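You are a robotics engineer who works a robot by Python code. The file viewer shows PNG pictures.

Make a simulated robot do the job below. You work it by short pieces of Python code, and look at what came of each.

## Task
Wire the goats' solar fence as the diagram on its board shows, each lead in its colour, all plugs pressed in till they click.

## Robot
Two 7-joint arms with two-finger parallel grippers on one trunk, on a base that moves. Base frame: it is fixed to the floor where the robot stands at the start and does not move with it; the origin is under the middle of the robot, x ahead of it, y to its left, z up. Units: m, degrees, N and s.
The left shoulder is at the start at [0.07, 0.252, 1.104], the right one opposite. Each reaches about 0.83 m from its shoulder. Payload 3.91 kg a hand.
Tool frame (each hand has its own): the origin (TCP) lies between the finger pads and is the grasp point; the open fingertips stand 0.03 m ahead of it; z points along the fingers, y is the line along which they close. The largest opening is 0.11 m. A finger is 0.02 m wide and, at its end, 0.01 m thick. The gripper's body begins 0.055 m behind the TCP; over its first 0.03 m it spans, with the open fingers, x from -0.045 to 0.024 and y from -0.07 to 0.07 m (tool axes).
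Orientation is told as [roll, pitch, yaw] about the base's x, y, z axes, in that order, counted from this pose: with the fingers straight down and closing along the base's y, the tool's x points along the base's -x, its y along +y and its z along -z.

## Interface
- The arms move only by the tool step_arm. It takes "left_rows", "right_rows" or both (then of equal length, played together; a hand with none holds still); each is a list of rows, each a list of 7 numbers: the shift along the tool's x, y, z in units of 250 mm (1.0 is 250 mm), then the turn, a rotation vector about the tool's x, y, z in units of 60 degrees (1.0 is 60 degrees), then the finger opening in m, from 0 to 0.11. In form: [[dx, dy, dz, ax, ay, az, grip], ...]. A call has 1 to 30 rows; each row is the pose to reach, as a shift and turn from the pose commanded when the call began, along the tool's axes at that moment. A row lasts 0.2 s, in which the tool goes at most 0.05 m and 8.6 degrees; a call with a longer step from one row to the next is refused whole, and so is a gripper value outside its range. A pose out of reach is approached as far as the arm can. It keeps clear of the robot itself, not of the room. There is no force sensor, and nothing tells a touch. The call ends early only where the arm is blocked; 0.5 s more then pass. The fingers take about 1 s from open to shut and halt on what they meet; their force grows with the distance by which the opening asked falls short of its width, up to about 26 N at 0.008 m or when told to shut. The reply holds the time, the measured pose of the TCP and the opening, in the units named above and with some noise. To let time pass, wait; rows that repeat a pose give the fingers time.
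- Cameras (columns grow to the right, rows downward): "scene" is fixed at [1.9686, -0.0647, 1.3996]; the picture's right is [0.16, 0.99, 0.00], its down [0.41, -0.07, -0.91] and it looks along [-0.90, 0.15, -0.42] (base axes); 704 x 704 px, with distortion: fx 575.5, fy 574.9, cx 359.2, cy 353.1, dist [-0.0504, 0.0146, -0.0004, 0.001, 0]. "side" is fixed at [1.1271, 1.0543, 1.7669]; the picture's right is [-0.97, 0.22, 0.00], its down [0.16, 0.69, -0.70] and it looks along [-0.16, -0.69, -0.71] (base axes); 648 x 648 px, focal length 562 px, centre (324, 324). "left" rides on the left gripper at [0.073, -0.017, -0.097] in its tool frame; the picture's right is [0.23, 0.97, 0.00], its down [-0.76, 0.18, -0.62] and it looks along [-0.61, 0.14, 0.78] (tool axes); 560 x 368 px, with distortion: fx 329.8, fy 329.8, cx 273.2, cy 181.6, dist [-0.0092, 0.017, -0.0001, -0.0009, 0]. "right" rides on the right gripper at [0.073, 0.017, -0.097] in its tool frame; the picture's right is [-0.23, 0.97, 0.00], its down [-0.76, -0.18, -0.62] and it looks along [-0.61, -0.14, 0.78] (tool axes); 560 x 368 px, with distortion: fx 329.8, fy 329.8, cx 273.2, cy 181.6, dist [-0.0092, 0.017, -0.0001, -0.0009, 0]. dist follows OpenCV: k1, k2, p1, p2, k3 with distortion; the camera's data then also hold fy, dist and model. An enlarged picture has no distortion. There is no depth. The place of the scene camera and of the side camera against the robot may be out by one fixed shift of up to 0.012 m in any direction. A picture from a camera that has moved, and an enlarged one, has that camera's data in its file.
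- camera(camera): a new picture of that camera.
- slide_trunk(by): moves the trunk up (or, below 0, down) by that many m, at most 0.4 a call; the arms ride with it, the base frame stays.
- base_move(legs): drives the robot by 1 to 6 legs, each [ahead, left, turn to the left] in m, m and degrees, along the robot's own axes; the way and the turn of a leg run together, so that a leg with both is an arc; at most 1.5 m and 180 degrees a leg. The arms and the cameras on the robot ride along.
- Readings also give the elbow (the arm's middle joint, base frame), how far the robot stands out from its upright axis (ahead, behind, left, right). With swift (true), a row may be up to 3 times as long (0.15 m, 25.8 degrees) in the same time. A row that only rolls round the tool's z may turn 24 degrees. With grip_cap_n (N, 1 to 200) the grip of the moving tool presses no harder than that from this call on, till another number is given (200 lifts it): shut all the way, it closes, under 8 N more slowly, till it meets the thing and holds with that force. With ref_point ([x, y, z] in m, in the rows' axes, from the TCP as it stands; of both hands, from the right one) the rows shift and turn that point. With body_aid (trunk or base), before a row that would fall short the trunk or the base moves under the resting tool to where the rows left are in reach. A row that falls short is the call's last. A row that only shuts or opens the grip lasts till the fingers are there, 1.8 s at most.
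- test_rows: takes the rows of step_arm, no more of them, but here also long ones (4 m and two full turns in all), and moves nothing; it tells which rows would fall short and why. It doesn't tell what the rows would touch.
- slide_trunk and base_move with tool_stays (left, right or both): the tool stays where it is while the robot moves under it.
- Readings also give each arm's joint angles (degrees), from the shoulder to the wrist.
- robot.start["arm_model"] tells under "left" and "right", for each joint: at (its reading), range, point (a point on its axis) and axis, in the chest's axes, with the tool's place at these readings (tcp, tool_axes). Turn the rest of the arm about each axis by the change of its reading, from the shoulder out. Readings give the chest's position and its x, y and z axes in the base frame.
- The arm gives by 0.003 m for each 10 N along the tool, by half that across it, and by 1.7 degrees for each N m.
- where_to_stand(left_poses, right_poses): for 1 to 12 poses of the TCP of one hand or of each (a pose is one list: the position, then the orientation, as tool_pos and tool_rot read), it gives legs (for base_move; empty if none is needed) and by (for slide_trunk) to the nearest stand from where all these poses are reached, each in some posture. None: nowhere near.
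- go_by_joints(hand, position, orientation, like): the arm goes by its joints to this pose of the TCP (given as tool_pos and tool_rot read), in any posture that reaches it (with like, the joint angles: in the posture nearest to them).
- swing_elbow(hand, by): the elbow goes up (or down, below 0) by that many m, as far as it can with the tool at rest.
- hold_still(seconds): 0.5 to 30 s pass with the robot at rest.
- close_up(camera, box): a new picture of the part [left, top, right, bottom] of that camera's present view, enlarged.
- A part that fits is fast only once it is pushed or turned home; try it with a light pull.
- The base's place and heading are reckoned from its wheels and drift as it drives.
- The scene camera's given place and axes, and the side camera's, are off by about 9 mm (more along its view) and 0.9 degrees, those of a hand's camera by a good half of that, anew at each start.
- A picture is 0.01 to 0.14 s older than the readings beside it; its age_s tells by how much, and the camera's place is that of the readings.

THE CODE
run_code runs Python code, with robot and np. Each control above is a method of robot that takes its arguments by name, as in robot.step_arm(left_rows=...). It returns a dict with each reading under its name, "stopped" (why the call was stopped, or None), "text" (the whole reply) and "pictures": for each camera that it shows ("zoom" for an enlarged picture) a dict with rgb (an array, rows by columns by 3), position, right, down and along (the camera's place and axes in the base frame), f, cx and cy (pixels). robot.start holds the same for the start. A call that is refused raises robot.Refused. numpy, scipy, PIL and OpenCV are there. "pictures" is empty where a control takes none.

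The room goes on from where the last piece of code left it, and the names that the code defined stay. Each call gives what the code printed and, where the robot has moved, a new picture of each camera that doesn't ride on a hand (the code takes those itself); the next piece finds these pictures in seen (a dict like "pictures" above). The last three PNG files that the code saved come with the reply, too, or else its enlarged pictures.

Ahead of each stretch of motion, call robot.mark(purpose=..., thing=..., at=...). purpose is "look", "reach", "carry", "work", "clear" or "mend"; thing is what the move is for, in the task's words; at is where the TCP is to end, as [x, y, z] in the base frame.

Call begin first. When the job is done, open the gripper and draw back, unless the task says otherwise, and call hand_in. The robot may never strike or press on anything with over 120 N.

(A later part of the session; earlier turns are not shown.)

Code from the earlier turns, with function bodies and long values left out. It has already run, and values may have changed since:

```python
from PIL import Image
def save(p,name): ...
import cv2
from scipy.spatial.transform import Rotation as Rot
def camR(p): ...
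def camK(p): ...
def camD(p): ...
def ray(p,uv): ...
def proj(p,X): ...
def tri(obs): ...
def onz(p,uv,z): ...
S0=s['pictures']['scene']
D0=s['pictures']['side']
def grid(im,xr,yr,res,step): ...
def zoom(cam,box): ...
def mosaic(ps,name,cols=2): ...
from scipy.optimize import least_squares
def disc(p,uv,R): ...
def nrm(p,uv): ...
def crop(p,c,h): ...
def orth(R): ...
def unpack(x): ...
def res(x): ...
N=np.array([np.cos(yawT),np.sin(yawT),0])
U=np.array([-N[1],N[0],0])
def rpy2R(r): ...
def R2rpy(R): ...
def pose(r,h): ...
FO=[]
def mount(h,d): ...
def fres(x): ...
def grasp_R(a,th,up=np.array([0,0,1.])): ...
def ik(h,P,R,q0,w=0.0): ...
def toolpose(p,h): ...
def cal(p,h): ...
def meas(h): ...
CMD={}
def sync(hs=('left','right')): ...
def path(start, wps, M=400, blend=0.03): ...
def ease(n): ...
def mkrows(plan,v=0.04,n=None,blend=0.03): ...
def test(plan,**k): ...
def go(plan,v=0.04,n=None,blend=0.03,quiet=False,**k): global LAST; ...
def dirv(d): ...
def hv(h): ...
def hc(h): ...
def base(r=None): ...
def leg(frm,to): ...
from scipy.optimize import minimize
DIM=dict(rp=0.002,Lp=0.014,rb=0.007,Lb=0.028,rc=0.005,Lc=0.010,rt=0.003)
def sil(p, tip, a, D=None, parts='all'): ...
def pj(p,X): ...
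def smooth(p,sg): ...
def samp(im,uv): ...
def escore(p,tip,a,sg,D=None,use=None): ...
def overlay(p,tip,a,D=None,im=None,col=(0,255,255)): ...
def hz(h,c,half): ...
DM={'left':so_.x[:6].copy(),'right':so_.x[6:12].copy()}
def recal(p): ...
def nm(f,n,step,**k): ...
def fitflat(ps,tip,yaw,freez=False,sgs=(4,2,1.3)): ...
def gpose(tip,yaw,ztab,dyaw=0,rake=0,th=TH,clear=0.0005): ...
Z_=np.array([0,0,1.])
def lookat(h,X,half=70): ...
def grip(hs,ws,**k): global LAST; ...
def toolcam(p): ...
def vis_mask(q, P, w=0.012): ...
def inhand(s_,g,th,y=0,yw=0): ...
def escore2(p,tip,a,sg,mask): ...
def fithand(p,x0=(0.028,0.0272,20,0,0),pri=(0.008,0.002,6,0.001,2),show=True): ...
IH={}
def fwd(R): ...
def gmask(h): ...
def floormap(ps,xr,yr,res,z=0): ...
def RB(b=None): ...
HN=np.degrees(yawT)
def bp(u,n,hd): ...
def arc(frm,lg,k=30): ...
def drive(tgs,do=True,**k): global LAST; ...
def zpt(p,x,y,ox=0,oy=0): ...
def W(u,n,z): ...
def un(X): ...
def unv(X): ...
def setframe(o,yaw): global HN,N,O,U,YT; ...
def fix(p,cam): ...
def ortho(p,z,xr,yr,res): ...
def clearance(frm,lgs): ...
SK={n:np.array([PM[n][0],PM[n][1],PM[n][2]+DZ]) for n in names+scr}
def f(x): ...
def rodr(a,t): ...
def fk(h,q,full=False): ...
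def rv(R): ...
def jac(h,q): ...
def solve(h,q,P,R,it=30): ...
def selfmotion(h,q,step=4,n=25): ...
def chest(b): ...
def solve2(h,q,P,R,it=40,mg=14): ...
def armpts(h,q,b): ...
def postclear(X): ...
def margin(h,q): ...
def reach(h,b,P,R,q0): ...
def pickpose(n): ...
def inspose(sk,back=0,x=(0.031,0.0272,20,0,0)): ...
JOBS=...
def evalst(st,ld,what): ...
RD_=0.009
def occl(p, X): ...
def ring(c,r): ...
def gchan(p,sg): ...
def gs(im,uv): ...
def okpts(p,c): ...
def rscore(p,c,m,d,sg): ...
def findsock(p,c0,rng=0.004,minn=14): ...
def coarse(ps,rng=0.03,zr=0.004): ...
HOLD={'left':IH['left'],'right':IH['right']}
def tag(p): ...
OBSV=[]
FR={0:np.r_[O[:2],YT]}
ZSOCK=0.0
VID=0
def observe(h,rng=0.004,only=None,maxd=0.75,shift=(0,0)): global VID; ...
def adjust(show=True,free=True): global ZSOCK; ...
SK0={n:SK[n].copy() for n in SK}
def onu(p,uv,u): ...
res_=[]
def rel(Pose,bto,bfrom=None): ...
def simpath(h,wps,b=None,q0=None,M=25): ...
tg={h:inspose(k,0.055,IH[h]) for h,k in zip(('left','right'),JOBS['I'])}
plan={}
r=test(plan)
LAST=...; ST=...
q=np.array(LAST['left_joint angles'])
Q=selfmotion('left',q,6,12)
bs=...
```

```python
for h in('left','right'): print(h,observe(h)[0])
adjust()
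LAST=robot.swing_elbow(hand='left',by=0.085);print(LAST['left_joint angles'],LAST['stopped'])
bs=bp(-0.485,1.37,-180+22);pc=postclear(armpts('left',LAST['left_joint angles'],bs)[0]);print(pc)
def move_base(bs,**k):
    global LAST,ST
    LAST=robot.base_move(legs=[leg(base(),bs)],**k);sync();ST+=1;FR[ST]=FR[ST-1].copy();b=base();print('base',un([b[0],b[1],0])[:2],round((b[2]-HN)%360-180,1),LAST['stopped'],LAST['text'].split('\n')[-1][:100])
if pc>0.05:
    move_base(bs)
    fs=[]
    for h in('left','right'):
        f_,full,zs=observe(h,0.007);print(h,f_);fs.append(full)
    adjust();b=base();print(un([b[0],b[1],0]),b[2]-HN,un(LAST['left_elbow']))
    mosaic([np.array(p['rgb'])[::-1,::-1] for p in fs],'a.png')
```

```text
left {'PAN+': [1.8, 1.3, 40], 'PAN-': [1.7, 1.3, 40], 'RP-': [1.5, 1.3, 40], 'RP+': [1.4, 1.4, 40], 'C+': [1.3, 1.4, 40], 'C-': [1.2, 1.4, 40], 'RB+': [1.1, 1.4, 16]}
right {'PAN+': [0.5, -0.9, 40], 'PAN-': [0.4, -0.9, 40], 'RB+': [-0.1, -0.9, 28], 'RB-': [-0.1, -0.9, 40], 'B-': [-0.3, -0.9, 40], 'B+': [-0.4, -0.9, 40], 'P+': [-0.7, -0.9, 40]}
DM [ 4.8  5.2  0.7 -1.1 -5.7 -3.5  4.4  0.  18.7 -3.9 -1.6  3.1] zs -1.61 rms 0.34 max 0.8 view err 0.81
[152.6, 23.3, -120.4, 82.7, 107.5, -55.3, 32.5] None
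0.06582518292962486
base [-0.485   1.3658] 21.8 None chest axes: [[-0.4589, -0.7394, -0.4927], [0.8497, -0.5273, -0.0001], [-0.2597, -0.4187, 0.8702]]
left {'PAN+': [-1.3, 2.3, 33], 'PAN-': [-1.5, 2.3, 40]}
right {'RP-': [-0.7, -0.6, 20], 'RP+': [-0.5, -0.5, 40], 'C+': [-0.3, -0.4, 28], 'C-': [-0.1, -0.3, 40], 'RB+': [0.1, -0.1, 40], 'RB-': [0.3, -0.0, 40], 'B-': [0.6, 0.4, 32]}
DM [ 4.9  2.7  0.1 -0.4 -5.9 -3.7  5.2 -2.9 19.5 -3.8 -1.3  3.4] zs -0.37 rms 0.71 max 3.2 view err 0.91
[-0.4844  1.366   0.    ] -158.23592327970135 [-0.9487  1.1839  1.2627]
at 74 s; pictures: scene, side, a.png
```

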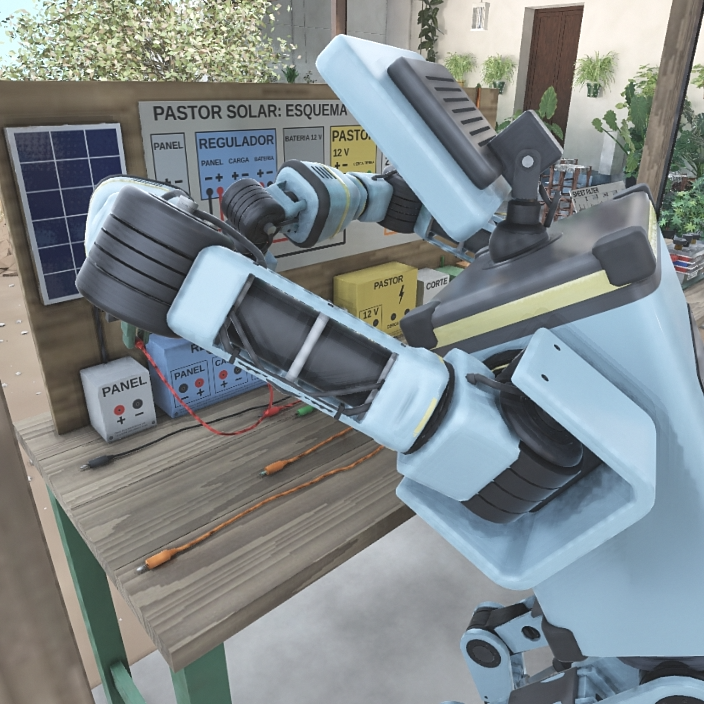

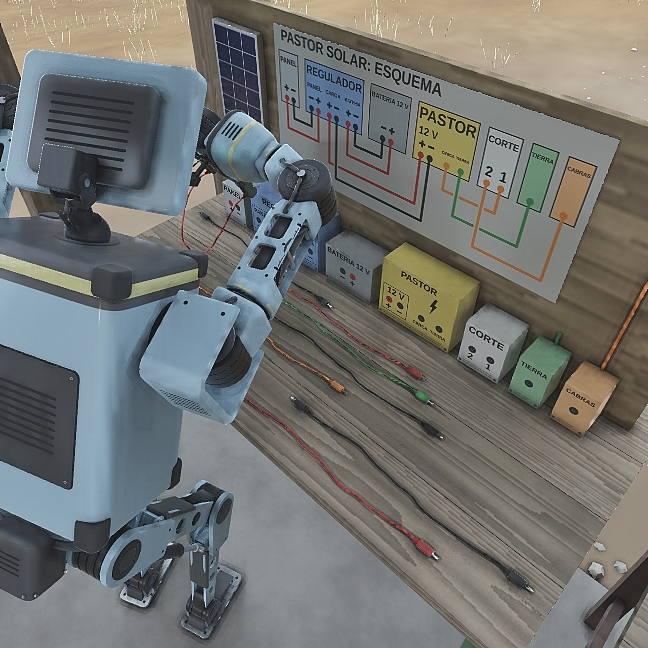

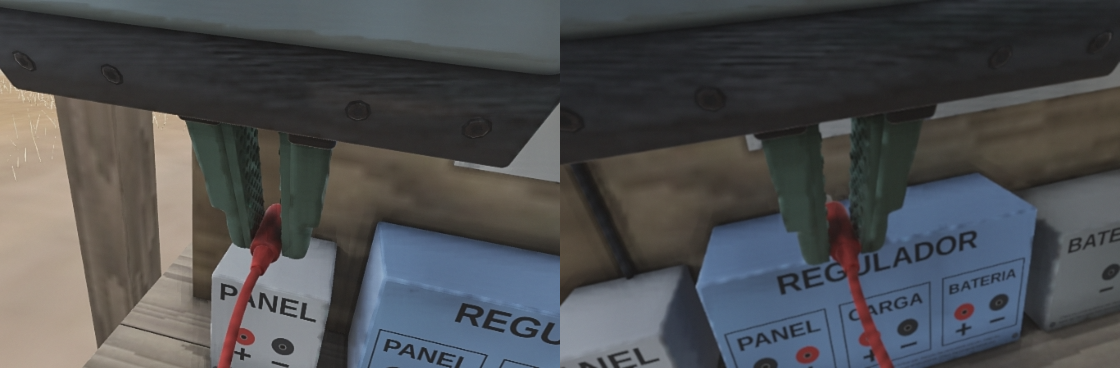

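```python
def adjust(show=True,free=True):
    global ZSOCK,VE
    sts=sorted(FR);vs=sorted({o['v'] for o in OBSV});vi={v:i for i,v in enumerate(vs)};si={v:i for i,v in enumerate(sts)};ns=len(sts)
    P=np.array([o['tool'][0] for o in OBSV]);R=np.array([o['tool'][1] for o in OBSV]);T=np.array([SK0[o['n']] for o in OBSV]);X=np.array([o['x'] for o in OBSV])
    Hh=np.array([o['h']=='right' for o in OBSV]).astype(int);S_=np.array([si[o['st']] for o in OBSV]);V_=np.array([vi[o['v']] for o in OBSV])
    wt=np.array([1/np.hypot(0.0003,(0.00008 if o['k']>=34 else 0.00025)/o['d']) for o in OBSV])
    F0=np.array([FR[k] for k in sts])
    def f(x):
        F=F0+x[14:14+3*ns].reshape(-1,3);e=x[14+3*ns:].reshape(-1,6);yw=F[S_,2]
        Xw=np.c_[F[S_,0]-np.sin(yw)*T[:,0]+np.cos(yw)*T[:,1],F[S_,1]+np.cos(yw)*T[:,0]+np.sin(yw)*T[:,1],T[:,2]+x[13]]+e[V_,:3]-P
        Xw=Xw+np.cross(e[V_,3:],Xw)
        Xt=np.einsum('nji,nj->ni',R,Xw);m=[mount('left',x[:6]),mount('right',x[6:12])]
        c=np.einsum('nij,nj->ni',np.array([m[0][1],m[1][1]])[Hh],Xt-np.array([m[0][0],m[1][0]])[Hh])
        return np.r_[((c[:,:2]/c[:,2:]-X)*wt[:,None]).ravel(),fres(x[:13])*0.7,x[13]/0.003,x[14:14+3*ns]/0.02,(e/[0.0007,0.0007,0.0007,0.002,0.002,0.002]).ravel()]
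    x0=np.r_[DM['left'],DM['right'],0.0095,ZSOCK,np.zeros(3*ns+6*len(vs))]
    o=least_squares(f,x0,loss='soft_l1',f_scale=2,x_scale=1e-3,max_nfev=12);x=o.x
    DM['left'],DM['right']=x[:6].copy(),x[6:12].copy();ZSOCK=x[13]
    for k in sts: FR[k]=F0[si[k]]+x[14+3*si[k]:17+3*si[k]]
    for n in SK: SK[n]=SK0[n]+np.array([0,0,ZSOCK])
    setframe(FR[ST][:2],FR[ST][2]);r=o.fun[:2*len(OBSV)];VE={v:x[14+3*ns:].reshape(-1,6)[vi[v]] for v in vs}
    if show: print('DM',(x[:12]*1e3).round(1),'zs',round(ZSOCK*1e3,2),'rms',np.sqrt(np.mean(r**2)).round(2),'max',np.abs(r).max().round(1),'view err',np.abs(np.array(list(VE.values()))).max(0).round(4)*1e3)
adjust()
for v in VE: print(v,(VE[v]*1e3).round(1))
HS=('left','right');TS=dict(zip(HS,JOBS['I']))
plan={h:[(*inspose(TS[h],0.018,IH[h]),0.0)] for h in HS}
for h in HS: print(simpath(h,plan[h]))
r=test(plan,v=0.03)
if 'every row' in r['text']:
    robot.mark(purpose='carry',thing='red lead to PANEL + and REGULADOR PANEL +',at=[float(c) for c in plan['left'][0][0]])
    go(plan,v=0.03);fs=[];vid={}
    for h in HS:
        f_,full,zs=observe(h);print(h,f_);fs.append(full);vid[h]=VID
    adjust();print([(VE[vid[h]]*1e3).round(1) for h in HS if vid[h] in VE])
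    B3={h:tag(hz(h,(278,150),80)) for h in HS}
    def fz(cam,X,half=55):
        c=proj(fix(S0 if cam=='scene' else D0,cam),X)[0];m=704 if cam=='scene' else 648;c=np.clip(np.round(c),half,m-half)
        return fix(zoom(cam,[c[0]-half,c[1]-half,c[0]+half,c[1]+half]),cam)
    FZ=[fz(c,W(-0.78,0.76,0.89),65) for c in('scene','side')]
    mosaic(fs+[B3[h] for h in HS],'a.png');mosaic(FZ,'b.png')
```

```text
DM [ 4.1  4.2 -0.1 -0.9 -6.  -3.7  3.7 -3.  17.9 -3.7 -1.7  3.6] zs -0.82 rms 0.17 max 0.4 view err [0.5 0.6 0.6 2.1 1.2 0.7]
1 [ 0.5  0.3 -0.1 -0.  -1.2  0.3]
2 [ 0.  -0.2  0.2 -1.5 -0.3  0. ]
3 [-0.3  0.4  0.1  0.5  0.9 -0.5]
4 [-0.2 -0.4 -0.6  0.3 -0.8  0.5]
5 [-0.2 -0.6  0.4 -0.8  0.5  0.2]
6 [ 0.2  0.5 -0.1  2.1  0.6  0.7]
(array([ 135.4158,   16.5099, -122.3712,   64.8512,  109.5379,  -54.93  ,   21.2972]), 0.066, (18, 1))
(array([ 124.5768,    3.3545,  -99.462 ,   66.3663, -101.5029,   81.9665,  -93.6293]), 0.375, (22, 6))
every row is in reach
left t 75.8 err mm [-1.   3.8  1.9] deg 0.2 w 0.0117 q [135.0, 17.2, -119.9, 66.3, 106.6, -56.1, 23.1]
right t 75.8 err mm [-0.  -0.9  0.7] deg 0.3 w 0.0116 q [124.9, 4.0, -99.0, 67.4, -101.8, 82.4, -93.4]
left {'PAN-': [1.2, -0.2, 27], 'RP-': [1.5, -0.3, 40]}
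right {'PAN-': [-0.8, -0.6, 27], 'RP-': [-0.4, -0.3, 21], 'C+': [-0.4, 0.0, 20], 'C-': [-0.5, 0.2, 40], 'RB+': [-0.6, 0.4, 40], 'RB-': [-0.8, 0.5, 36]}
DM [ 4.2  4.3 -0.3 -0.9 -6.  -3.7  3.5 -2.6 18.5 -3.7 -1.7  3.6] zs -0.81 rms 0.19 max 0.4 view err [0.6 0.9 0.8 1.4 0.9 1.3]
[array([-0.3,  0.8,  0.1,  0. ,  0. , -0.2]), array([ 0.3, -0.5,  0. ,  1. ,  0.7,  1.3])]
at 76 s; pictures: scene, side, a.png, b.png
```

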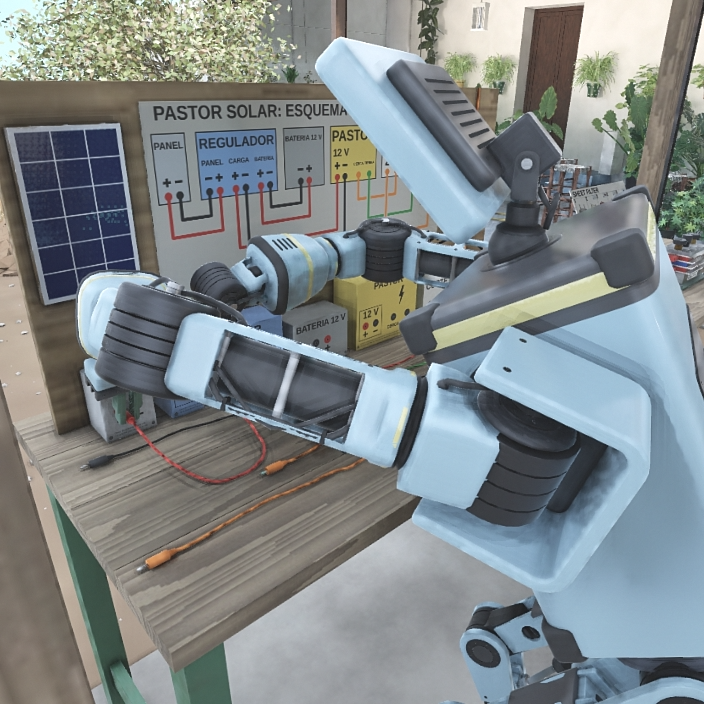

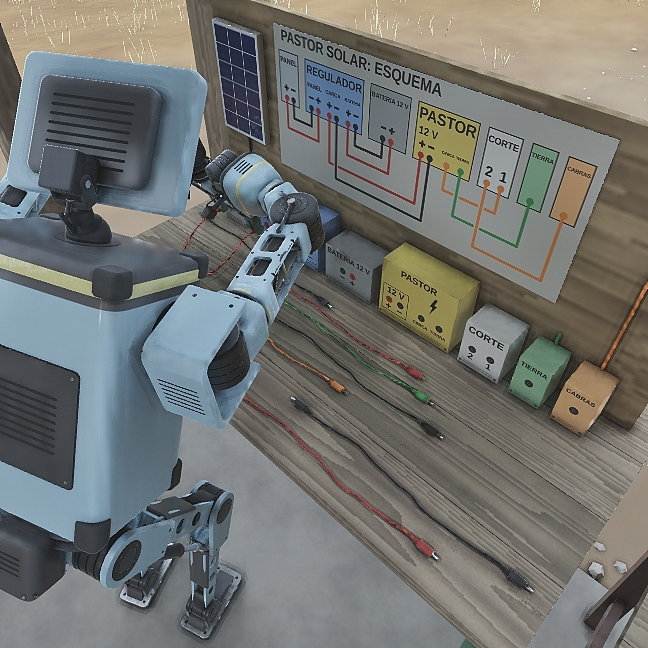

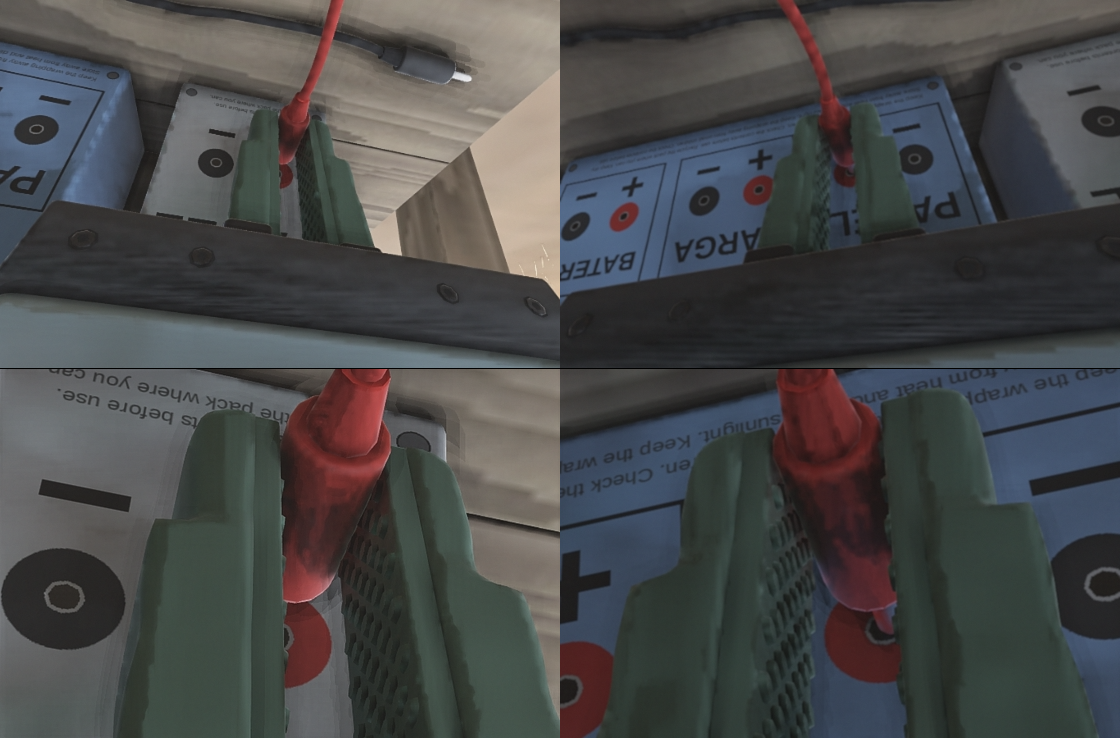

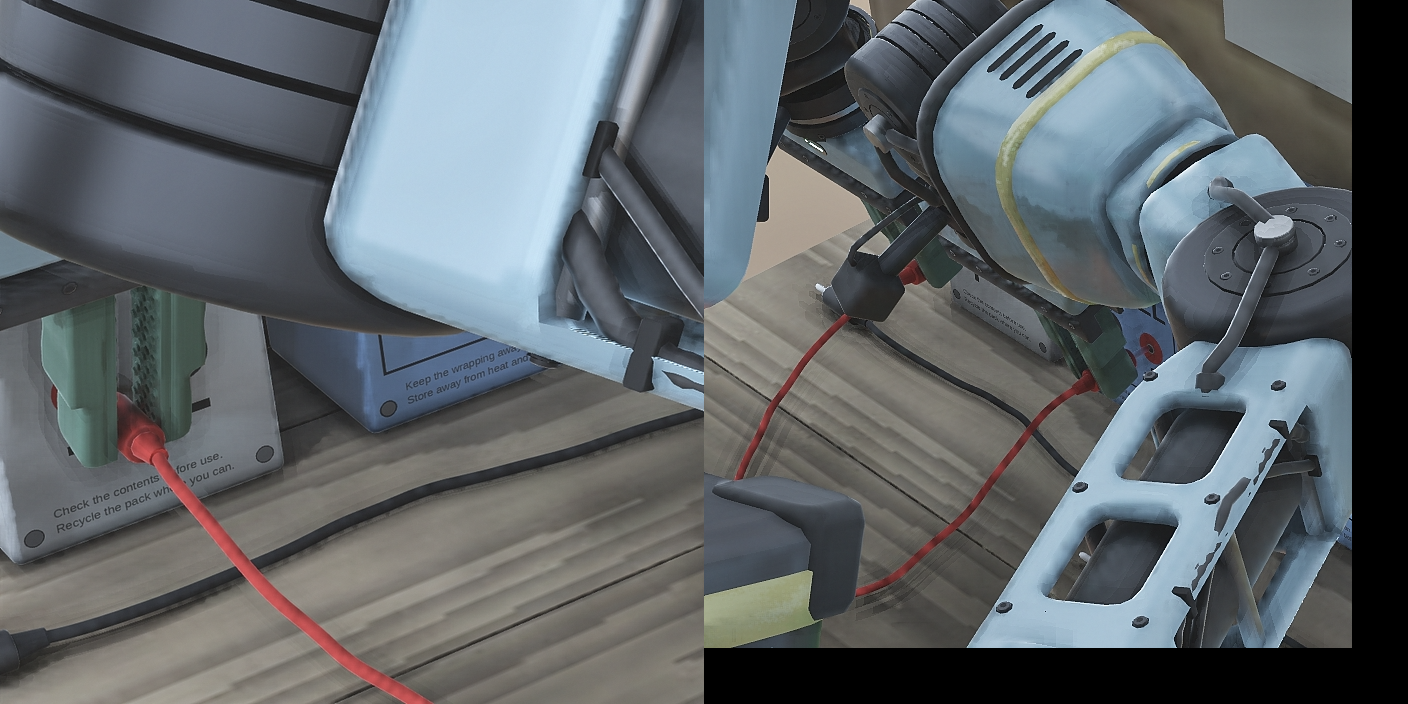

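```python
def sock_tool(h,n,v):
    o=[q for q in OBSV if q['v']==v][0];P,R=o['tool'];e=VE[v];X=W(*SK[n])+e[:3]-P;X=X+np.cross(e[3:],X);return R.T@X,P,R
def fithand(p,x0=(0.028,0.0272,20,0,0),pri=(0.008,0.002,6,0.001,2),show=True,dss=(-0.008,-0.004,0,0.004)):
    q=toolcam(p);x0=np.array(x0,float);sc=np.array([1e-3,0.5e-3,2,0.3e-3,1]);pri=np.array(pri);best=None
    for ds in dss:
        x=x0+np.array([ds,0,0,0,0])
        for sg in((6,3,1.5) if len(dss)>1 else (3,1.5)):
            def f(d):
                xx=x+d*sc;tip,a=inhand(*xx);P=sil(q,tip,a)[0]
                if len(P)!=len(m):return 0
                return -escore2(q,tip,a,sg,m)+0.02*np.sum(((xx-x0)/pri)**2)
            m=vis_mask(q,sil(q,*inhand(*x))[0]);o=nm(f,5,sg*0.2);x=x+o.x*sc
        if best is None or o.fun<best[0]:best=(o.fun,x)
    x=best[1];tip,a=inhand(*x)
    if show: print(p['hand'],'s,g,th,y,yaw',(x*[1e3,1e3,1,1e3,1]).round(1),'tip',(tip*1e3).round(1),'score',round(-best[0],2))
    return x,overlay(q,tip,a)
ims=[];IH2={}
for h in HS:
    x,im=fithand(B3[h],IH[h],(0.001,0.0007,1.5,0.0003,0.7),dss=(0,));IH2[h]=x
    Xs,P,R=sock_tool(h,TS[h],vid[h])
    for xx in(IH[h],x):
        tip,a=inhand(*xx);print(h,'socket - tip (u,n,z) mm',(unv(R@(Xs-tip))*1e3).round(1),'axis',unv(R@a).round(3))
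    q=toolcam(B3[h])
    for r_ in(RD_,0.0025):
        for u in pj(q,(ring(P+R@Xs,r_)-P)@R):cv2.circle(im,(int(round(u[0])),int(round(u[1]))),1,(255,255,0),-1)
    ims.append(cv2.resize(im,None,fx=1.5,fy=1.5));print('cmd-meas',unv(CMD[h][0]-P)*1e3)
mosaic(ims,'a.png')
p=fz('scene',W(-0.859,0.77,0.894),30);Xs,P,R=sock_tool('left','PAN+',vid['left']);tip,a=inhand(*IH2['left']);d=W(*SK['PAN+'])-(P+R@Xs)-Z_*ZSOCK
Image.fromarray(overlay(p,P+R@tip+d,R@a)).save('b.png')
```

```text
left s,g,th,y,yaw [26.3 27.  18.9 -0.1 -0.1] tip [-24.9  -0.2  35.5] score 3.95
left socket - tip (u,n,z) mm [-2.6 -5.5 -1.5] axis [ 0.014 -1.     0.003]
left socket - tip (u,n,z) mm [-2.3 -5.4 -1.5] axis [ 0.007 -1.     0.004]
cmd-meas [-3.5548 -1.449  -1.478 ]
right s,g,th,y,yaw [30.1 27.4 18.9  0.1  0. ] tip [-28.4   0.1  37.1] score 3.33
right socket - tip (u,n,z) mm [ 1.6 -3.7 -2.2] axis [-0.02  -1.     0.002]
right socket - tip (u,n,z) mm [ 1.3 -3.3 -2.3] axis [-0.006 -1.     0.017]
cmd-meas [ 1.6789  0.7312 -2.1629]
at 76 s; pictures: a.png, b.png
```

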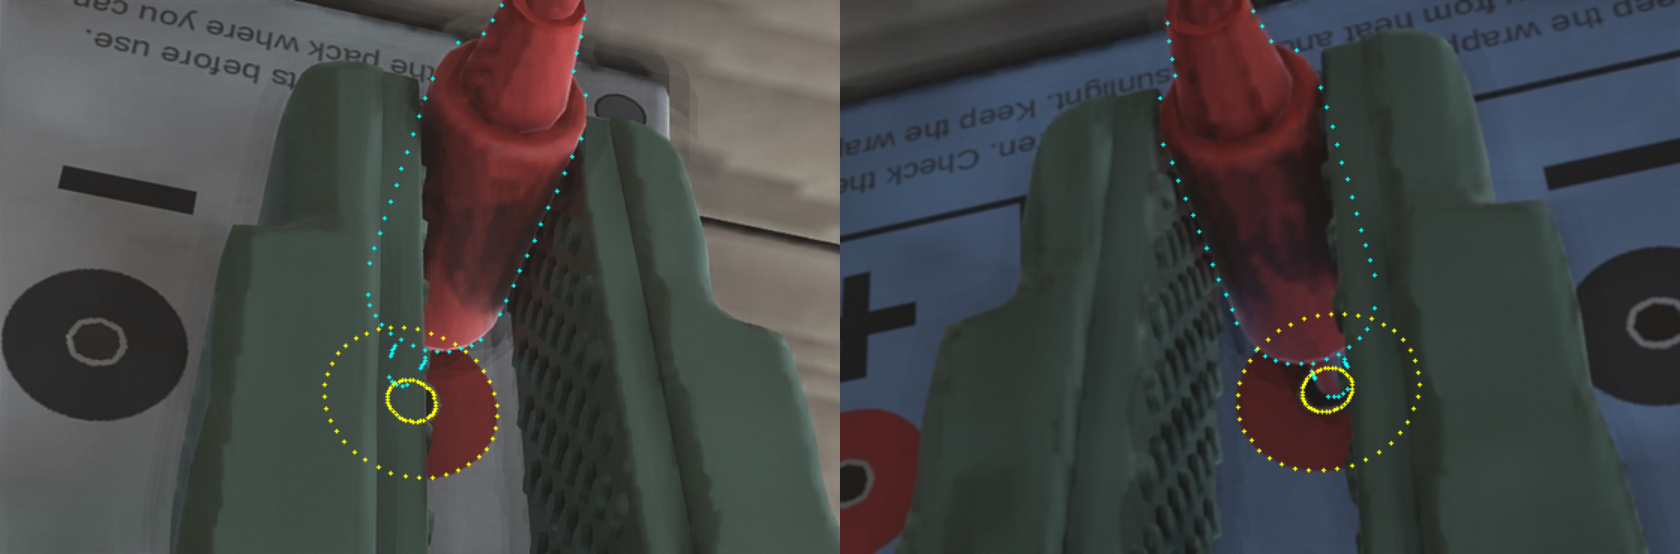

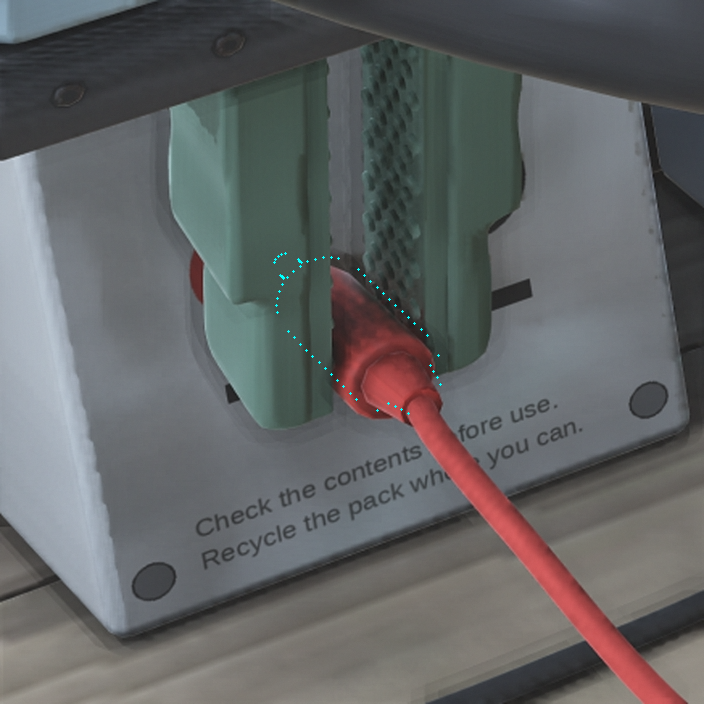

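```python
p=fz('scene',W(-0.859,0.77,0.894),30);im=overlay(p,P+R@tip+d,R@a)
for n,r_ in(('PAN+',RD_),('PAN-',RD_),('s1',0.003),('s2',0.003)):
    for u in pj(p,ring(W(*SK0[n]),r_)):cv2.circle(im,(int(round(u[0])),int(round(u[1]))),1,(255,255,0),-1)
for sy in(-1,1):
    c=np.array([[0.0095,sy*0.006,0.0],[0.0095,sy*0.006,0.03],[-0.0095,sy*0.006,0.03]]);u=pj(p,P+d+c@R.T)
    cv2.polylines(im,[np.round(u).astype(np.int32)],False,(255,0,255),1)
q=toolcam(B3['left']);im2=np.array(q['rgb']).copy();q3=toolcam(B3['right']);im3=np.array(q3['rgb']).copy()
for qq,ii in((q,im2),(q3,im3)):
  for sy in(-1,1):
    c=np.array([[0.0095,sy*0.0058,0.0],[0.0095,sy*0.0058,0.03],[-0.0095,sy*0.0058,0.03]]);u=pj(qq,c)
    cv2.polylines(ii,[np.round(u).astype(np.int32)],False,(255,0,255),1)
mosaic([im,np.r_[im2,im3]],'a.png');print(p['age_s'],B3['left']['age_s'],p['f'],p['cx'],p['cy'])
```

```text
0.02 0.035 6542.6 3008.3 -395.1
at 76 s; pictures: a.png
```

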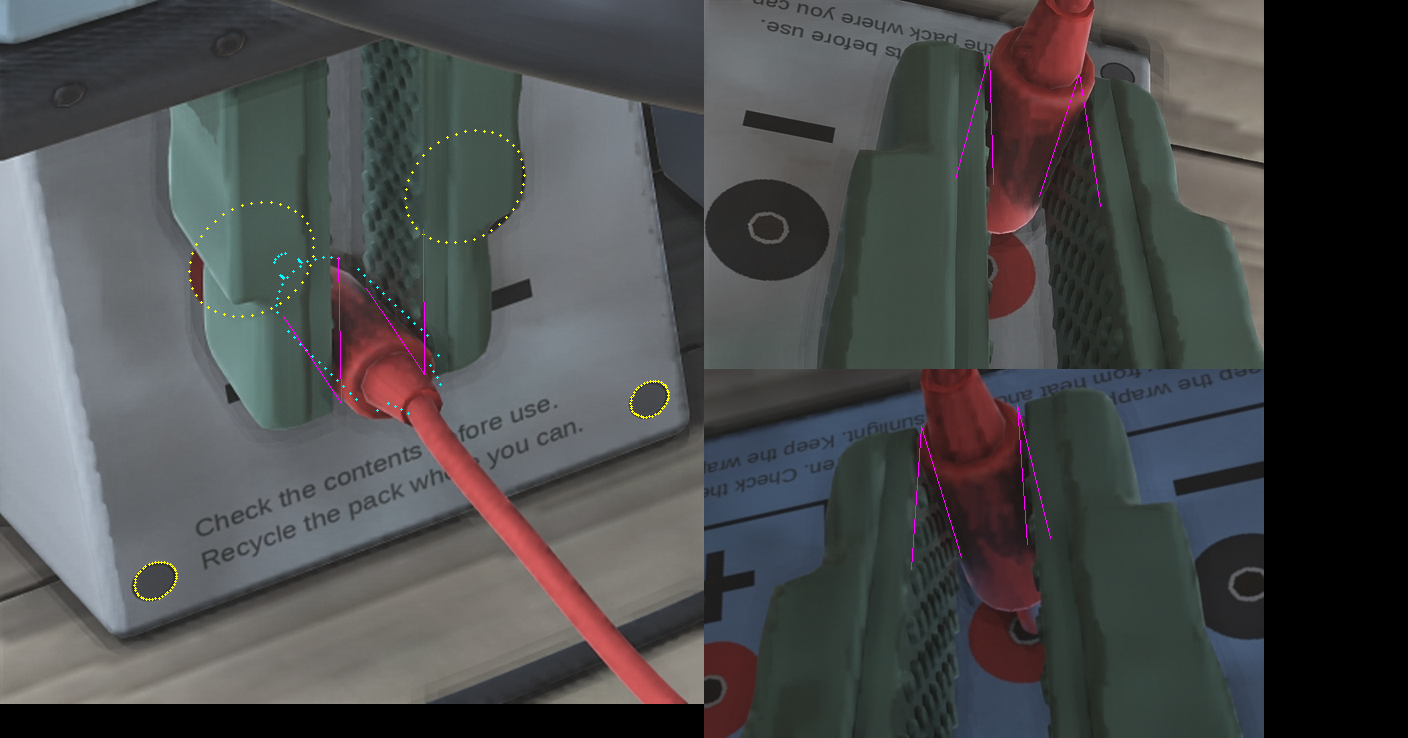

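```python
for h in HS:
    old=[q for q in OBSV if q['v']==vid[h]][0]['tool'][0];print(h,'obs->B3',unv(B3[h]['tool'][0]-old)*1e3,'obs->now',unv(meas(h)[0]-old)*1e3)
    n0=len(OBSV);print(observe(h)[0]);
r=robot.camera(camera='left');print(r['text'],r['taken'])
```

```text
left obs->B3 [0. 0. 0.] obs->now [0. 0. 0.]
{'PAN-': [0.9, -0.0, 27], 'RP-': [1.1, -0.1, 40]}
right obs->B3 [0. 0. 0.] obs->now [0. 0. 0.]
{'PAN-': [-0.7, -0.3, 26], 'RP-': [-0.6, -0.1, 20], 'C+': [-0.6, 0.1, 18], 'C-': [-0.7, 0.2, 40], 'RB+': [-0.9, 0.3, 40], 'RB-': [-1.0, 0.4, 34]}
taken
at 76 s; pictures: 240_zoom.png, 241_zoom.png, 242_zoom.png
```

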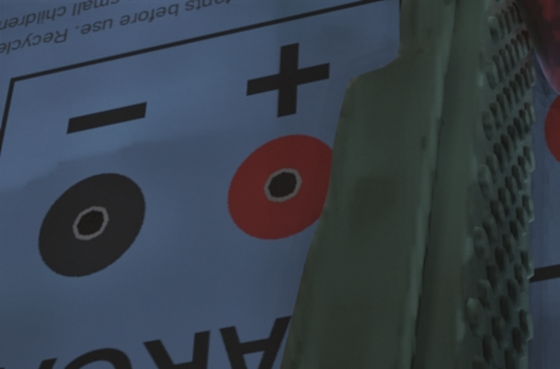

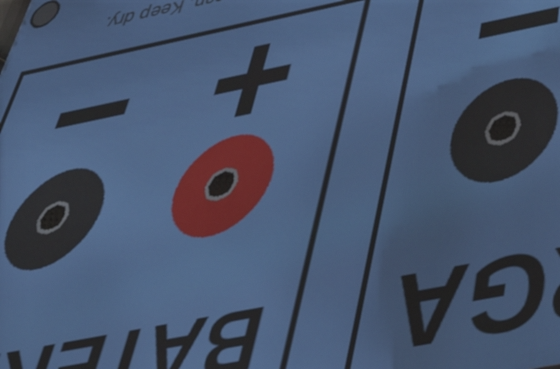

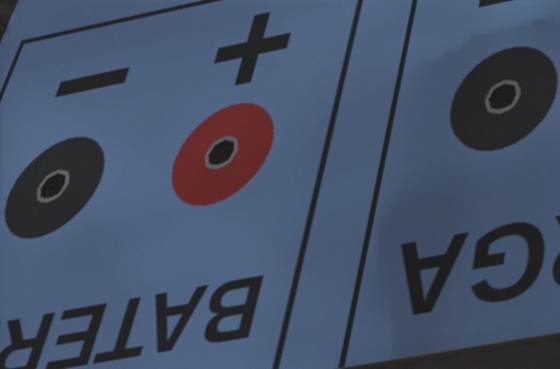

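```python
ims=[];SZ={}
for h in HS:
    Xs,P,R=sock_tool(h,TS[h],vid[h]);tip,a=inhand(*IH2[h]);d=W(*SK0[TS[h]])-(P+R@Xs)
    p=fz('side',P+R@tip+N*0.035,20);SZ[h]=p;im=overlay(p,P+R@tip+d,R@a)
    for sy in(-1,1):
        c=np.array([[0.0095,sy*0.006,0.0],[0.0095,sy*0.006,0.03],[-0.0095,sy*0.006,0.03]]);u=pj(p,P+d+c@R.T)
        cv2.polylines(im,[np.round(u).astype(np.int32)],False,(255,0,255),1)
    ims.append(im)
mosaic(ims,'a.png')
FC={h:hz(h,(293 if h=='left' else 274,115),46) for h in HS}
mosaic([cv2.resize(np.array(FC[h]['rgb']),None,fx=1.5,fy=1.5,interpolation=cv2.INTER_CUBIC) for h in HS],'b.png')
```

```text
at 76 s; pictures: a.png, b.png
```

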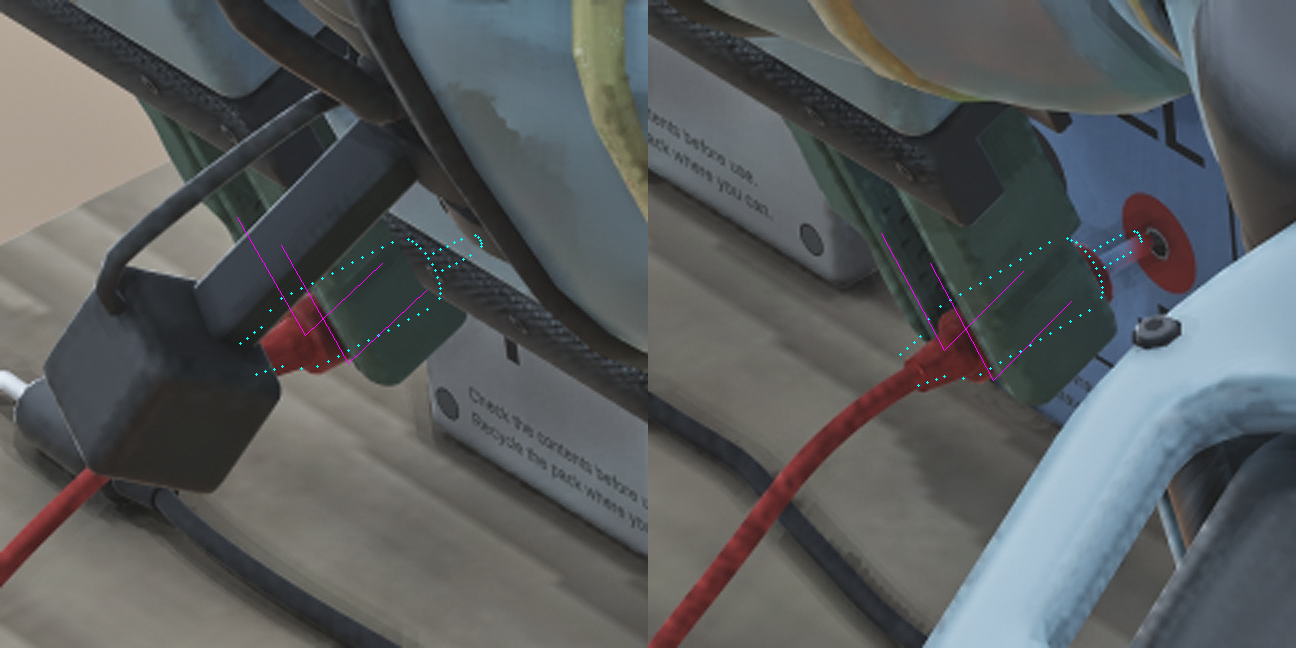

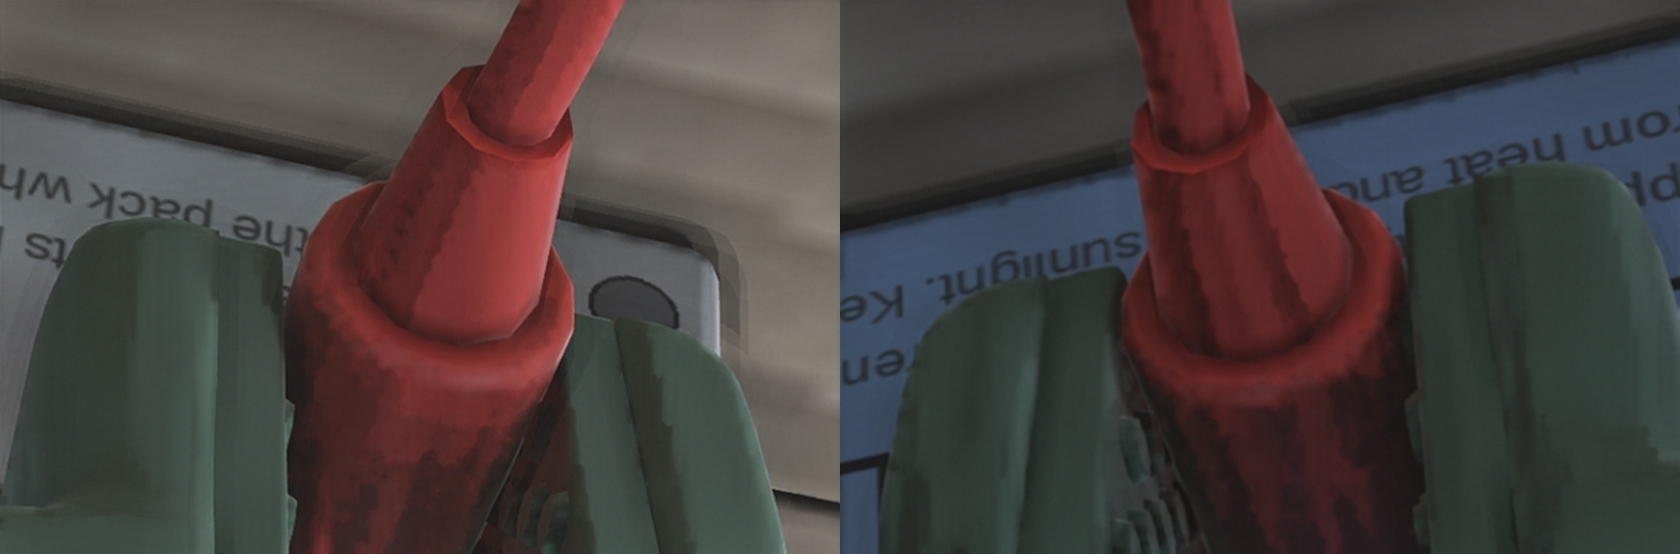

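```python
for h,sy,uv in(('left',-1,(284,250)),('left',1,(577,313)),('right',-1,(284,266)),('right',1,(565,197))):
    FO.append((h,0.0117,1,sy,nrm(FC[h],np.array(uv)/1.5-0.5)))
PADO=0.0
def fres(x):
    r=[]
    for h,w,sx,sy,o in FO:
        d=x[:6] if h=='left' else x[6:12];p,R=mount(h,d);c=R@(np.array([sx*x[12],sy*(w/2+PADO),0.03])-p);r+=list((c[:2]/c[2]-o)*330/0.5)
    return np.r_[r,x[0:3]/0.005,x[3:6]/0.004,x[6:9]/0.005,x[9:12]/0.004,(x[12]-0.01)/0.002]
for PADO in(0,0.0003,0.0006,0.0009,0.0012):
    o=least_squares(fres,np.r_[DM['left'],DM['right'],0.0095]);print(PADO,round(o.cost,1),(o.x*1e3).round(1))
# plug pose from the three cameras, relative to its socket
def hand_world(p,v,n):
    Xs,P,R=sock_tool(p['hand'],n,v);q=recal(dict(p));q['position']=q['position']+W(*SK0[n])-(P+R@Xs);return q,W(*SK0[n])-(P+R@Xs),P,R
def fitmulti(views,tip,a,sgs=(4,2.5)):
    for sg in sgs:
        def dec(x): 
            aa=a+(x[3]*U+x[4]*Z_)*0.02;aa=aa/np.linalg.norm(aa);return tip-a*0.03+(x[0]*U+x[1]*N+x[2]*Z_)*1e-3+aa*0.03,aa
        ms=[mk(p,sil(p,tip,a)[0]) for p,mk in views]
        def f(x):
            t,aa=dec(x);s_=0
            for (p,_),m in zip(views,ms):
                if len(sil(p,t,aa)[0])!=len(m):return 0
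                s_+=escore2(p,t,aa,sg*(0.7 if 'hand' in p else 1),m)*np.sqrt(m.sum())
            return -s_
        o=nm(f,5,0.7);tip,a=dec(o.x)
    return tip,a
def maskfn(P,R,extra=None):
    def mk(p,X):
        C=R.T@(p['position']-P);Xt=(X-P)@R;d=C-Xt;d/=np.linalg.norm(d,axis=1)[:,None];Y=Xt[None]+d[None]*np.linspace(0.0005,0.09,120)[:,None,None];ay=np.abs(Y[...,1])
        ok=~((np.abs(Y[...,0])<0.0112)&(ay>0.0066)&(ay<np.where(Y[...,2]>0.008,0.017,0.024))&(Y[...,2]<0.0315)).any(0)
        u=pj(p,X);ok&=(u[:,1]>4)
        if extra: ok&=extra(u)
        return ok
    return mk
ims=[];TRUE={}
for h in HS:
    q,d,P,R=hand_world(B3[h],vid[h],TS[h]);tip,a=inhand(*IH2[h]);t0=P+R@tip+d;vd=(t0-q['position']);vd/=np.linalg.norm(vd);P2=P+d+vd*0.002
    vs=[(q,maskfn(P+d,R)),(SZ[h],maskfn(P2,R,(lambda u:(u[:,0]>285)&(u[:,0]<345)) if h=='left' else None))]
    if h=='left': vs.append((fz('scene',W(-0.859,0.77,0.894),30),maskfn(P2,R)))
    t,aa=fitmulti(vs,t0+vd*0.002,R@a);TRUE[h]=(t,aa);print(h,'socket-tip',(unv(W(*SK0[TS[h]])-t)*1e3).round(1),'axis',unv(aa).round(3),'shift',(unv(t-t0)*1e3).round(1),'along ray',round((t-t0)@vd*1e3,1))
    for p,_ in vs: ims.append(overlay(p,t,aa)[:520])
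mosaic(ims,'a.png',3)
```

```text
0 74.2 [-2.6 -2.8 -2.7 -0.1 -7.3 -2.9 -4.   1.3 10.2 -4.1 -3.3  3.3  9.5]
0.0003 51.8 [-2.9 -2.7 -2.9  0.3 -7.5 -3.7 -3.7  1.5 10.4 -3.7 -3.2  2.5  9.6]
0.0006 36.8 [-3.1 -2.5 -3.1  0.7 -7.7 -4.5 -3.5  1.7 10.6 -3.3 -3.1  1.7  9.6]
0.0009 29.0 [-3.3 -2.4 -3.3  1.2 -7.8 -5.3 -3.2  1.8 10.8 -2.9 -2.9  1.   9.7]
0.0012 28.0 [-3.6 -2.3 -3.4  1.6 -8.  -6.2 -2.9  2.  11.1 -2.5 -2.8  0.2  9.8]
left socket-tip [-1.6 -3.4  0. ] axis [-0.001 -1.     0.019] shift [-0.8 -2.1 -1.5] along ray 2.6
right socket-tip [ 0.8 -1.4 -1. ] axis [-0.002 -1.     0.023] shift [ 0.4 -1.8 -1.3] along ray 2.3
at 76 s; pictures: none, as the robot has not moved
```

```python
PADO=0.0009;adjust();adjust()
views=[];
for h in HS:
    q,d,P,R=hand_world(B3[h],vid[h],TS[h]);t,aa=TRUE[h];views.append((q,t,aa,maskfn(P+d,R)))
keys=['rb','Lb','Lp','rc','rt','Lc']
def f(x):
    D=dict(DIM);[D.__setitem__(k,DIM[k]+x[i]*1e-3) for i,k in enumerate(keys)];s_=0
    for j,(q,t,aa,mk) in enumerate(views):
        tt=t+(x[6+2*j]*q['right']+x[7+2*j]*q['down'])*1e-3+aa*(x[1]/2+x[2])*1e-3;P_,Q_,T_=sil(q,tt,aa,D);m=mk(q,sil(q,t,aa)[0])
        if len(m)!=len(P_):return 0
        u=pj(q,P_[m]);n=pj(q,Q_[m])-u;n/=np.linalg.norm(n,axis=1)[:,None];im=smooth(q,1.5)
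        s_+=np.mean(np.sqrt(np.linalg.norm(samp(im,u+n*1.8)-samp(im,u-n*1.8),axis=1)+1))
    return -s_+0.05*np.sum(x[:6]**2)
o=minimize(f,np.zeros(10),method='Powell',bounds=[(-1,1)]*10);print(o.x.round(2),o.fun,f(np.zeros(10)))
DIM.update(rb=0.0065,Lb=0.0283,Lp=0.0134)
ims=[]
for h in HS:
    x,im=fithand(B3[h],IH[h]+np.array([0.0007,0.0003,0,0,0]),(0.002,0.0007,1.5,0.0003,0.7),dss=(0,));IH2[h]=x;ims.append(im)
    Xs,P,R=sock_tool(h,TS[h],vid[h]);tip,a=inhand(*x);print(h,'socket - tip',(unv(R@(Xs-tip))*1e3).round(1),'axis',unv(R@a).round(3),'truth tip in tool',(1e3*(Xs-R.T@(W(*SK0[TS[h]])-TRUE[h][0]))).round(1))
mosaic(ims,'a.png')
```

```text
DM [ 2.3  3.6 -2.8  0.5 -6.9 -5.9  2.2 -4.2 16.4 -2.3 -1.8  1.5] zs 0.86 rms 0.18 max 0.5 view err [0.6 1.  0.5 1.6 1.4 1.3]
DM [ 2.3  3.5 -2.9  0.4 -6.8 -5.8  2.5 -4.1 16.4 -2.3 -1.9  1.5] zs 0.85 rms 0.41 max 1.9 view err [0.6 0.9 0.8 0.6 0.5 0.4]
[-0.06  0.32 -0.14  0.11  0.39 -0.48  0.07 -1.   -0.34 -1.  ] -7.008757249680302 -4.95574951171875
left s,g,th,y,yaw [26.6 27.3 18.1 -0.1 -0.1] tip [-25.3  -0.2  35.6] score 3.9
left socket - tip [-2.2 -2.7  0.2] axis [ 0.01  -1.     0.018] truth tip in tool [-27.    0.5  35.9]
right s,g,th,y,yaw [30.4 27.5 18.4 -0.1  0.2] tip [-28.9  -0.   37.1] score 3.26
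right socket - tip [ 1.  -1.  -0.8] axis [-0.006 -1.     0.026] truth tip in tool [-30.4  -0.2  37.4]
at 76 s; pictures: a.png
```

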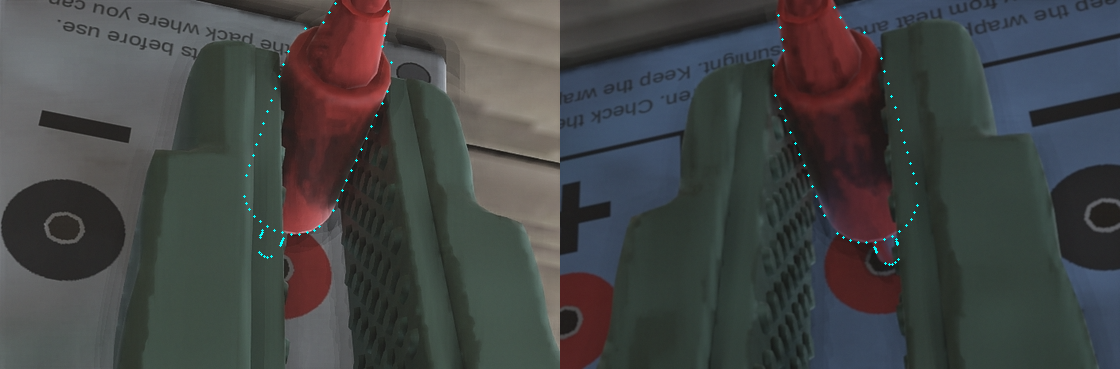

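```python
import inspect
VE=dict(VE)
def adjust(show=True,free=True):
    global ZSOCK
    ob=OBSV if free else [o for o in OBSV if o['st']==ST]
    sts=sorted({o['st'] for o in ob});vs=sorted({o['v'] for o in ob});vi={v:i for i,v in enumerate(vs)};si={v:i for i,v in enumerate(sts)};ns=len(sts)
    P=np.array([o['tool'][0] for o in ob]);R=np.array([o['tool'][1] for o in ob]);T=np.array([SK0[o['n']] for o in ob]);X=np.array([o['x'] for o in ob])
    Hh=np.array([o['h']=='right' for o in ob]).astype(int);S_=np.array([si[o['st']] for o in ob]);V_=np.array([vi[o['v']] for o in ob])
    wt=np.array([1/np.hypot(0.0003,(0.00008 if o['k']>=34 else 0.0002)/o['d']) for o in ob])
    F0=np.array([FR[k] for k in sts]);g0=np.r_[DM['left'],DM['right'],0.0097,ZSOCK]
    # frame corrections turn about the sockets' middle
    def frames(d):
        yw=F0[:,2]+d[:,2];c=lambda y:np.c_[0.4*np.sin(y)+0.735*np.cos(y),-0.4*np.cos(y)+0.735*np.sin(y)]
        return np.c_[F0[:,:2]+c(F0[:,2])+d[:,:2]-c(yw),yw]
    def f(x):
        if not free: x=np.r_[g0,x]
        F=frames(x[14:14+3*ns].reshape(-1,3));e=x[14+3*ns:].reshape(-1,6);yw=F[S_,2]
        Xw=np.c_[F[S_,0]-np.sin(yw)*T[:,0]+np.cos(yw)*T[:,1],F[S_,1]+np.cos(yw)*T[:,0]+np.sin(yw)*T[:,1],T[:,2]+x[13]]+e[V_,:3]-P
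        Xw=Xw+np.cross(e[V_,3:],Xw)
        Xt=np.einsum('nji,nj->ni',R,Xw);m=[mount('left',x[:6]),mount('right',x[6:12])]
        c=np.einsum('nij,nj->ni',np.array([m[0][1],m[1][1]])[Hh],Xt-np.array([m[0][0],m[1][0]])[Hh])
        return np.r_[((c[:,:2]/c[:,2:]-X)*wt[:,None]).ravel(),(fres(x[:13]) if free else []),x[13]/0.003,x[14:14+3*ns]/0.01,(e/[0.0007,0.0007,0.0007,0.002,0.002,0.002]).ravel()]
    x=np.r_[g0 if free else [],np.zeros(3*ns),np.ravel([VE.get(v,np.zeros(6)) for v in vs])]
    for it in range(5):
        r=f(x);J=np.array([(f(x+1e-6*e)-r)/1e-6 for e in np.eye(len(x))]).T;w=np.ones(len(r))
        if it>1: w=1/np.sqrt(np.sqrt(1+(r/2)**2))
        x=x-np.linalg.lstsq(J*w[:,None],r*w,rcond=None)[0]
    r=f(x)[:2*len(ob)]
    if not free: x=np.r_[g0,x]
    DM['left'],DM['right']=x[:6].copy(),x[6:12].copy();ZSOCK=x[13];F=frames(x[14:14+3*ns].reshape(-1,3))
    for k in sts: FR[k]=F[si[k]]
    for n in SK: SK[n]=SK0[n]+np.array([0,0,ZSOCK])
    setframe(FR[ST][:2],FR[ST][2]);VE.update({v:x[14+3*ns:].reshape(-1,6)[vi[v]] for v in vs})
    if show: print(('DM %s zs %.2f'%((x[:12]*1e3).round(1),ZSOCK*1e3) if free else ''),'rms %.2f max %.1f'%(np.sqrt(np.mean(r**2)),np.abs(r).max()),'view err',(np.abs(x[14+3*ns:].reshape(-1,6)).max(0)*1e3).round(1))
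OBSV[:]=[o for o in OBSV if o['v']<=8];adjust()
def offset(h,n,v,x):
    Xs,P,R=sock_tool(h,n,v);tip,a=inhand(*x);return unv(R@(Xs-tip)),unv(R@a)
def corrected(h,x,du,dn,dz,ax=None):
    # new command: shift the tip, and turn the plug's axis onto -N about the tip
    P,R=CMD[h];tip,a=inhand(*x);T=P+R@tip+du*U+dn*N+dz*Z_
    if ax is not None: w=ax[0]*U+ax[1]*N+ax[2]*Z_;R=Rot.from_rotvec(np.cross(w,-N)).as_matrix()@R
    return T-R@tip,R
for h in HS: print(h,offset(h,TS[h],vid[h],IH2[h]))
IH=dict(IH2);HOLD.update(IH)
plan={'left':[(*corrected('left',IH['left'],-0.0019,0,0.0001,(0.005,-1,0.018)),0.0)],'right':[(*corrected('right',IH['right'],0.0009,0.001,-0.0009,(-0.004,-1,0.024)),0.0)]}
go(plan,n=1)
for h in HS:
    f_,full,zs=observe(h);vid[h]=VID
adjust()
for h in HS: o_,a_=offset(h,TS[h],vid[h],IH[h]);print(h,(o_*1e3).round(1),a_.round(3),(VE[vid[h]]*1e3).round(1))
```

```text
DM [ 1.8  3.6 -2.6  0.5 -7.  -6.   1.9 -3.6 15.7 -2.4 -1.9  1.5] zs 0.74 rms 0.19 max 0.5 view err [0.7 1.1 0.6 1.6 1.6 1.7]
left (array([-0.0019, -0.0029,  0.0002]), array([ 0.0103, -0.9998,  0.0177]))
right (array([ 0.0009, -0.001 , -0.0009]), array([-0.0066, -0.9996,  0.0258]))
left t 76.4 err mm [-0.7  2.6  0.9] deg 0.1 w 0.0117 q [134.6, 16.7, -119.4, 64.4, 107.6, -57.8, 22.0]
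right t 76.4 err mm [-0.3 -1.6 -0.3] deg 0.2 w 0.0116 q [124.7, 3.8, -98.5, 66.2, -100.7, 82.9, -94.2]
DM [ 1.9  4.3 -2.5  0.4 -6.9 -6.   1.7 -2.9 15.8 -2.5 -1.9  1.4] zs 0.37 rms 0.17 max 0.5 view err [1.1 1.2 0.8 1.5 1.4 1.6]
left [ 0.7 -2.9 -0. ] [ 0.002 -1.    -0.003] [-1.1  1.2 -0.4 -0.  -0.1 -0.1]
right [-0.2 -1.5  0.6] [ 0.003 -1.     0.003] [ 0.4 -1.1 -0.8  0.4  0.1  0.6]
at 76 s; pictures: scene, side, 255_zoom.png, 256_zoom.png, 257_zoom.png
```

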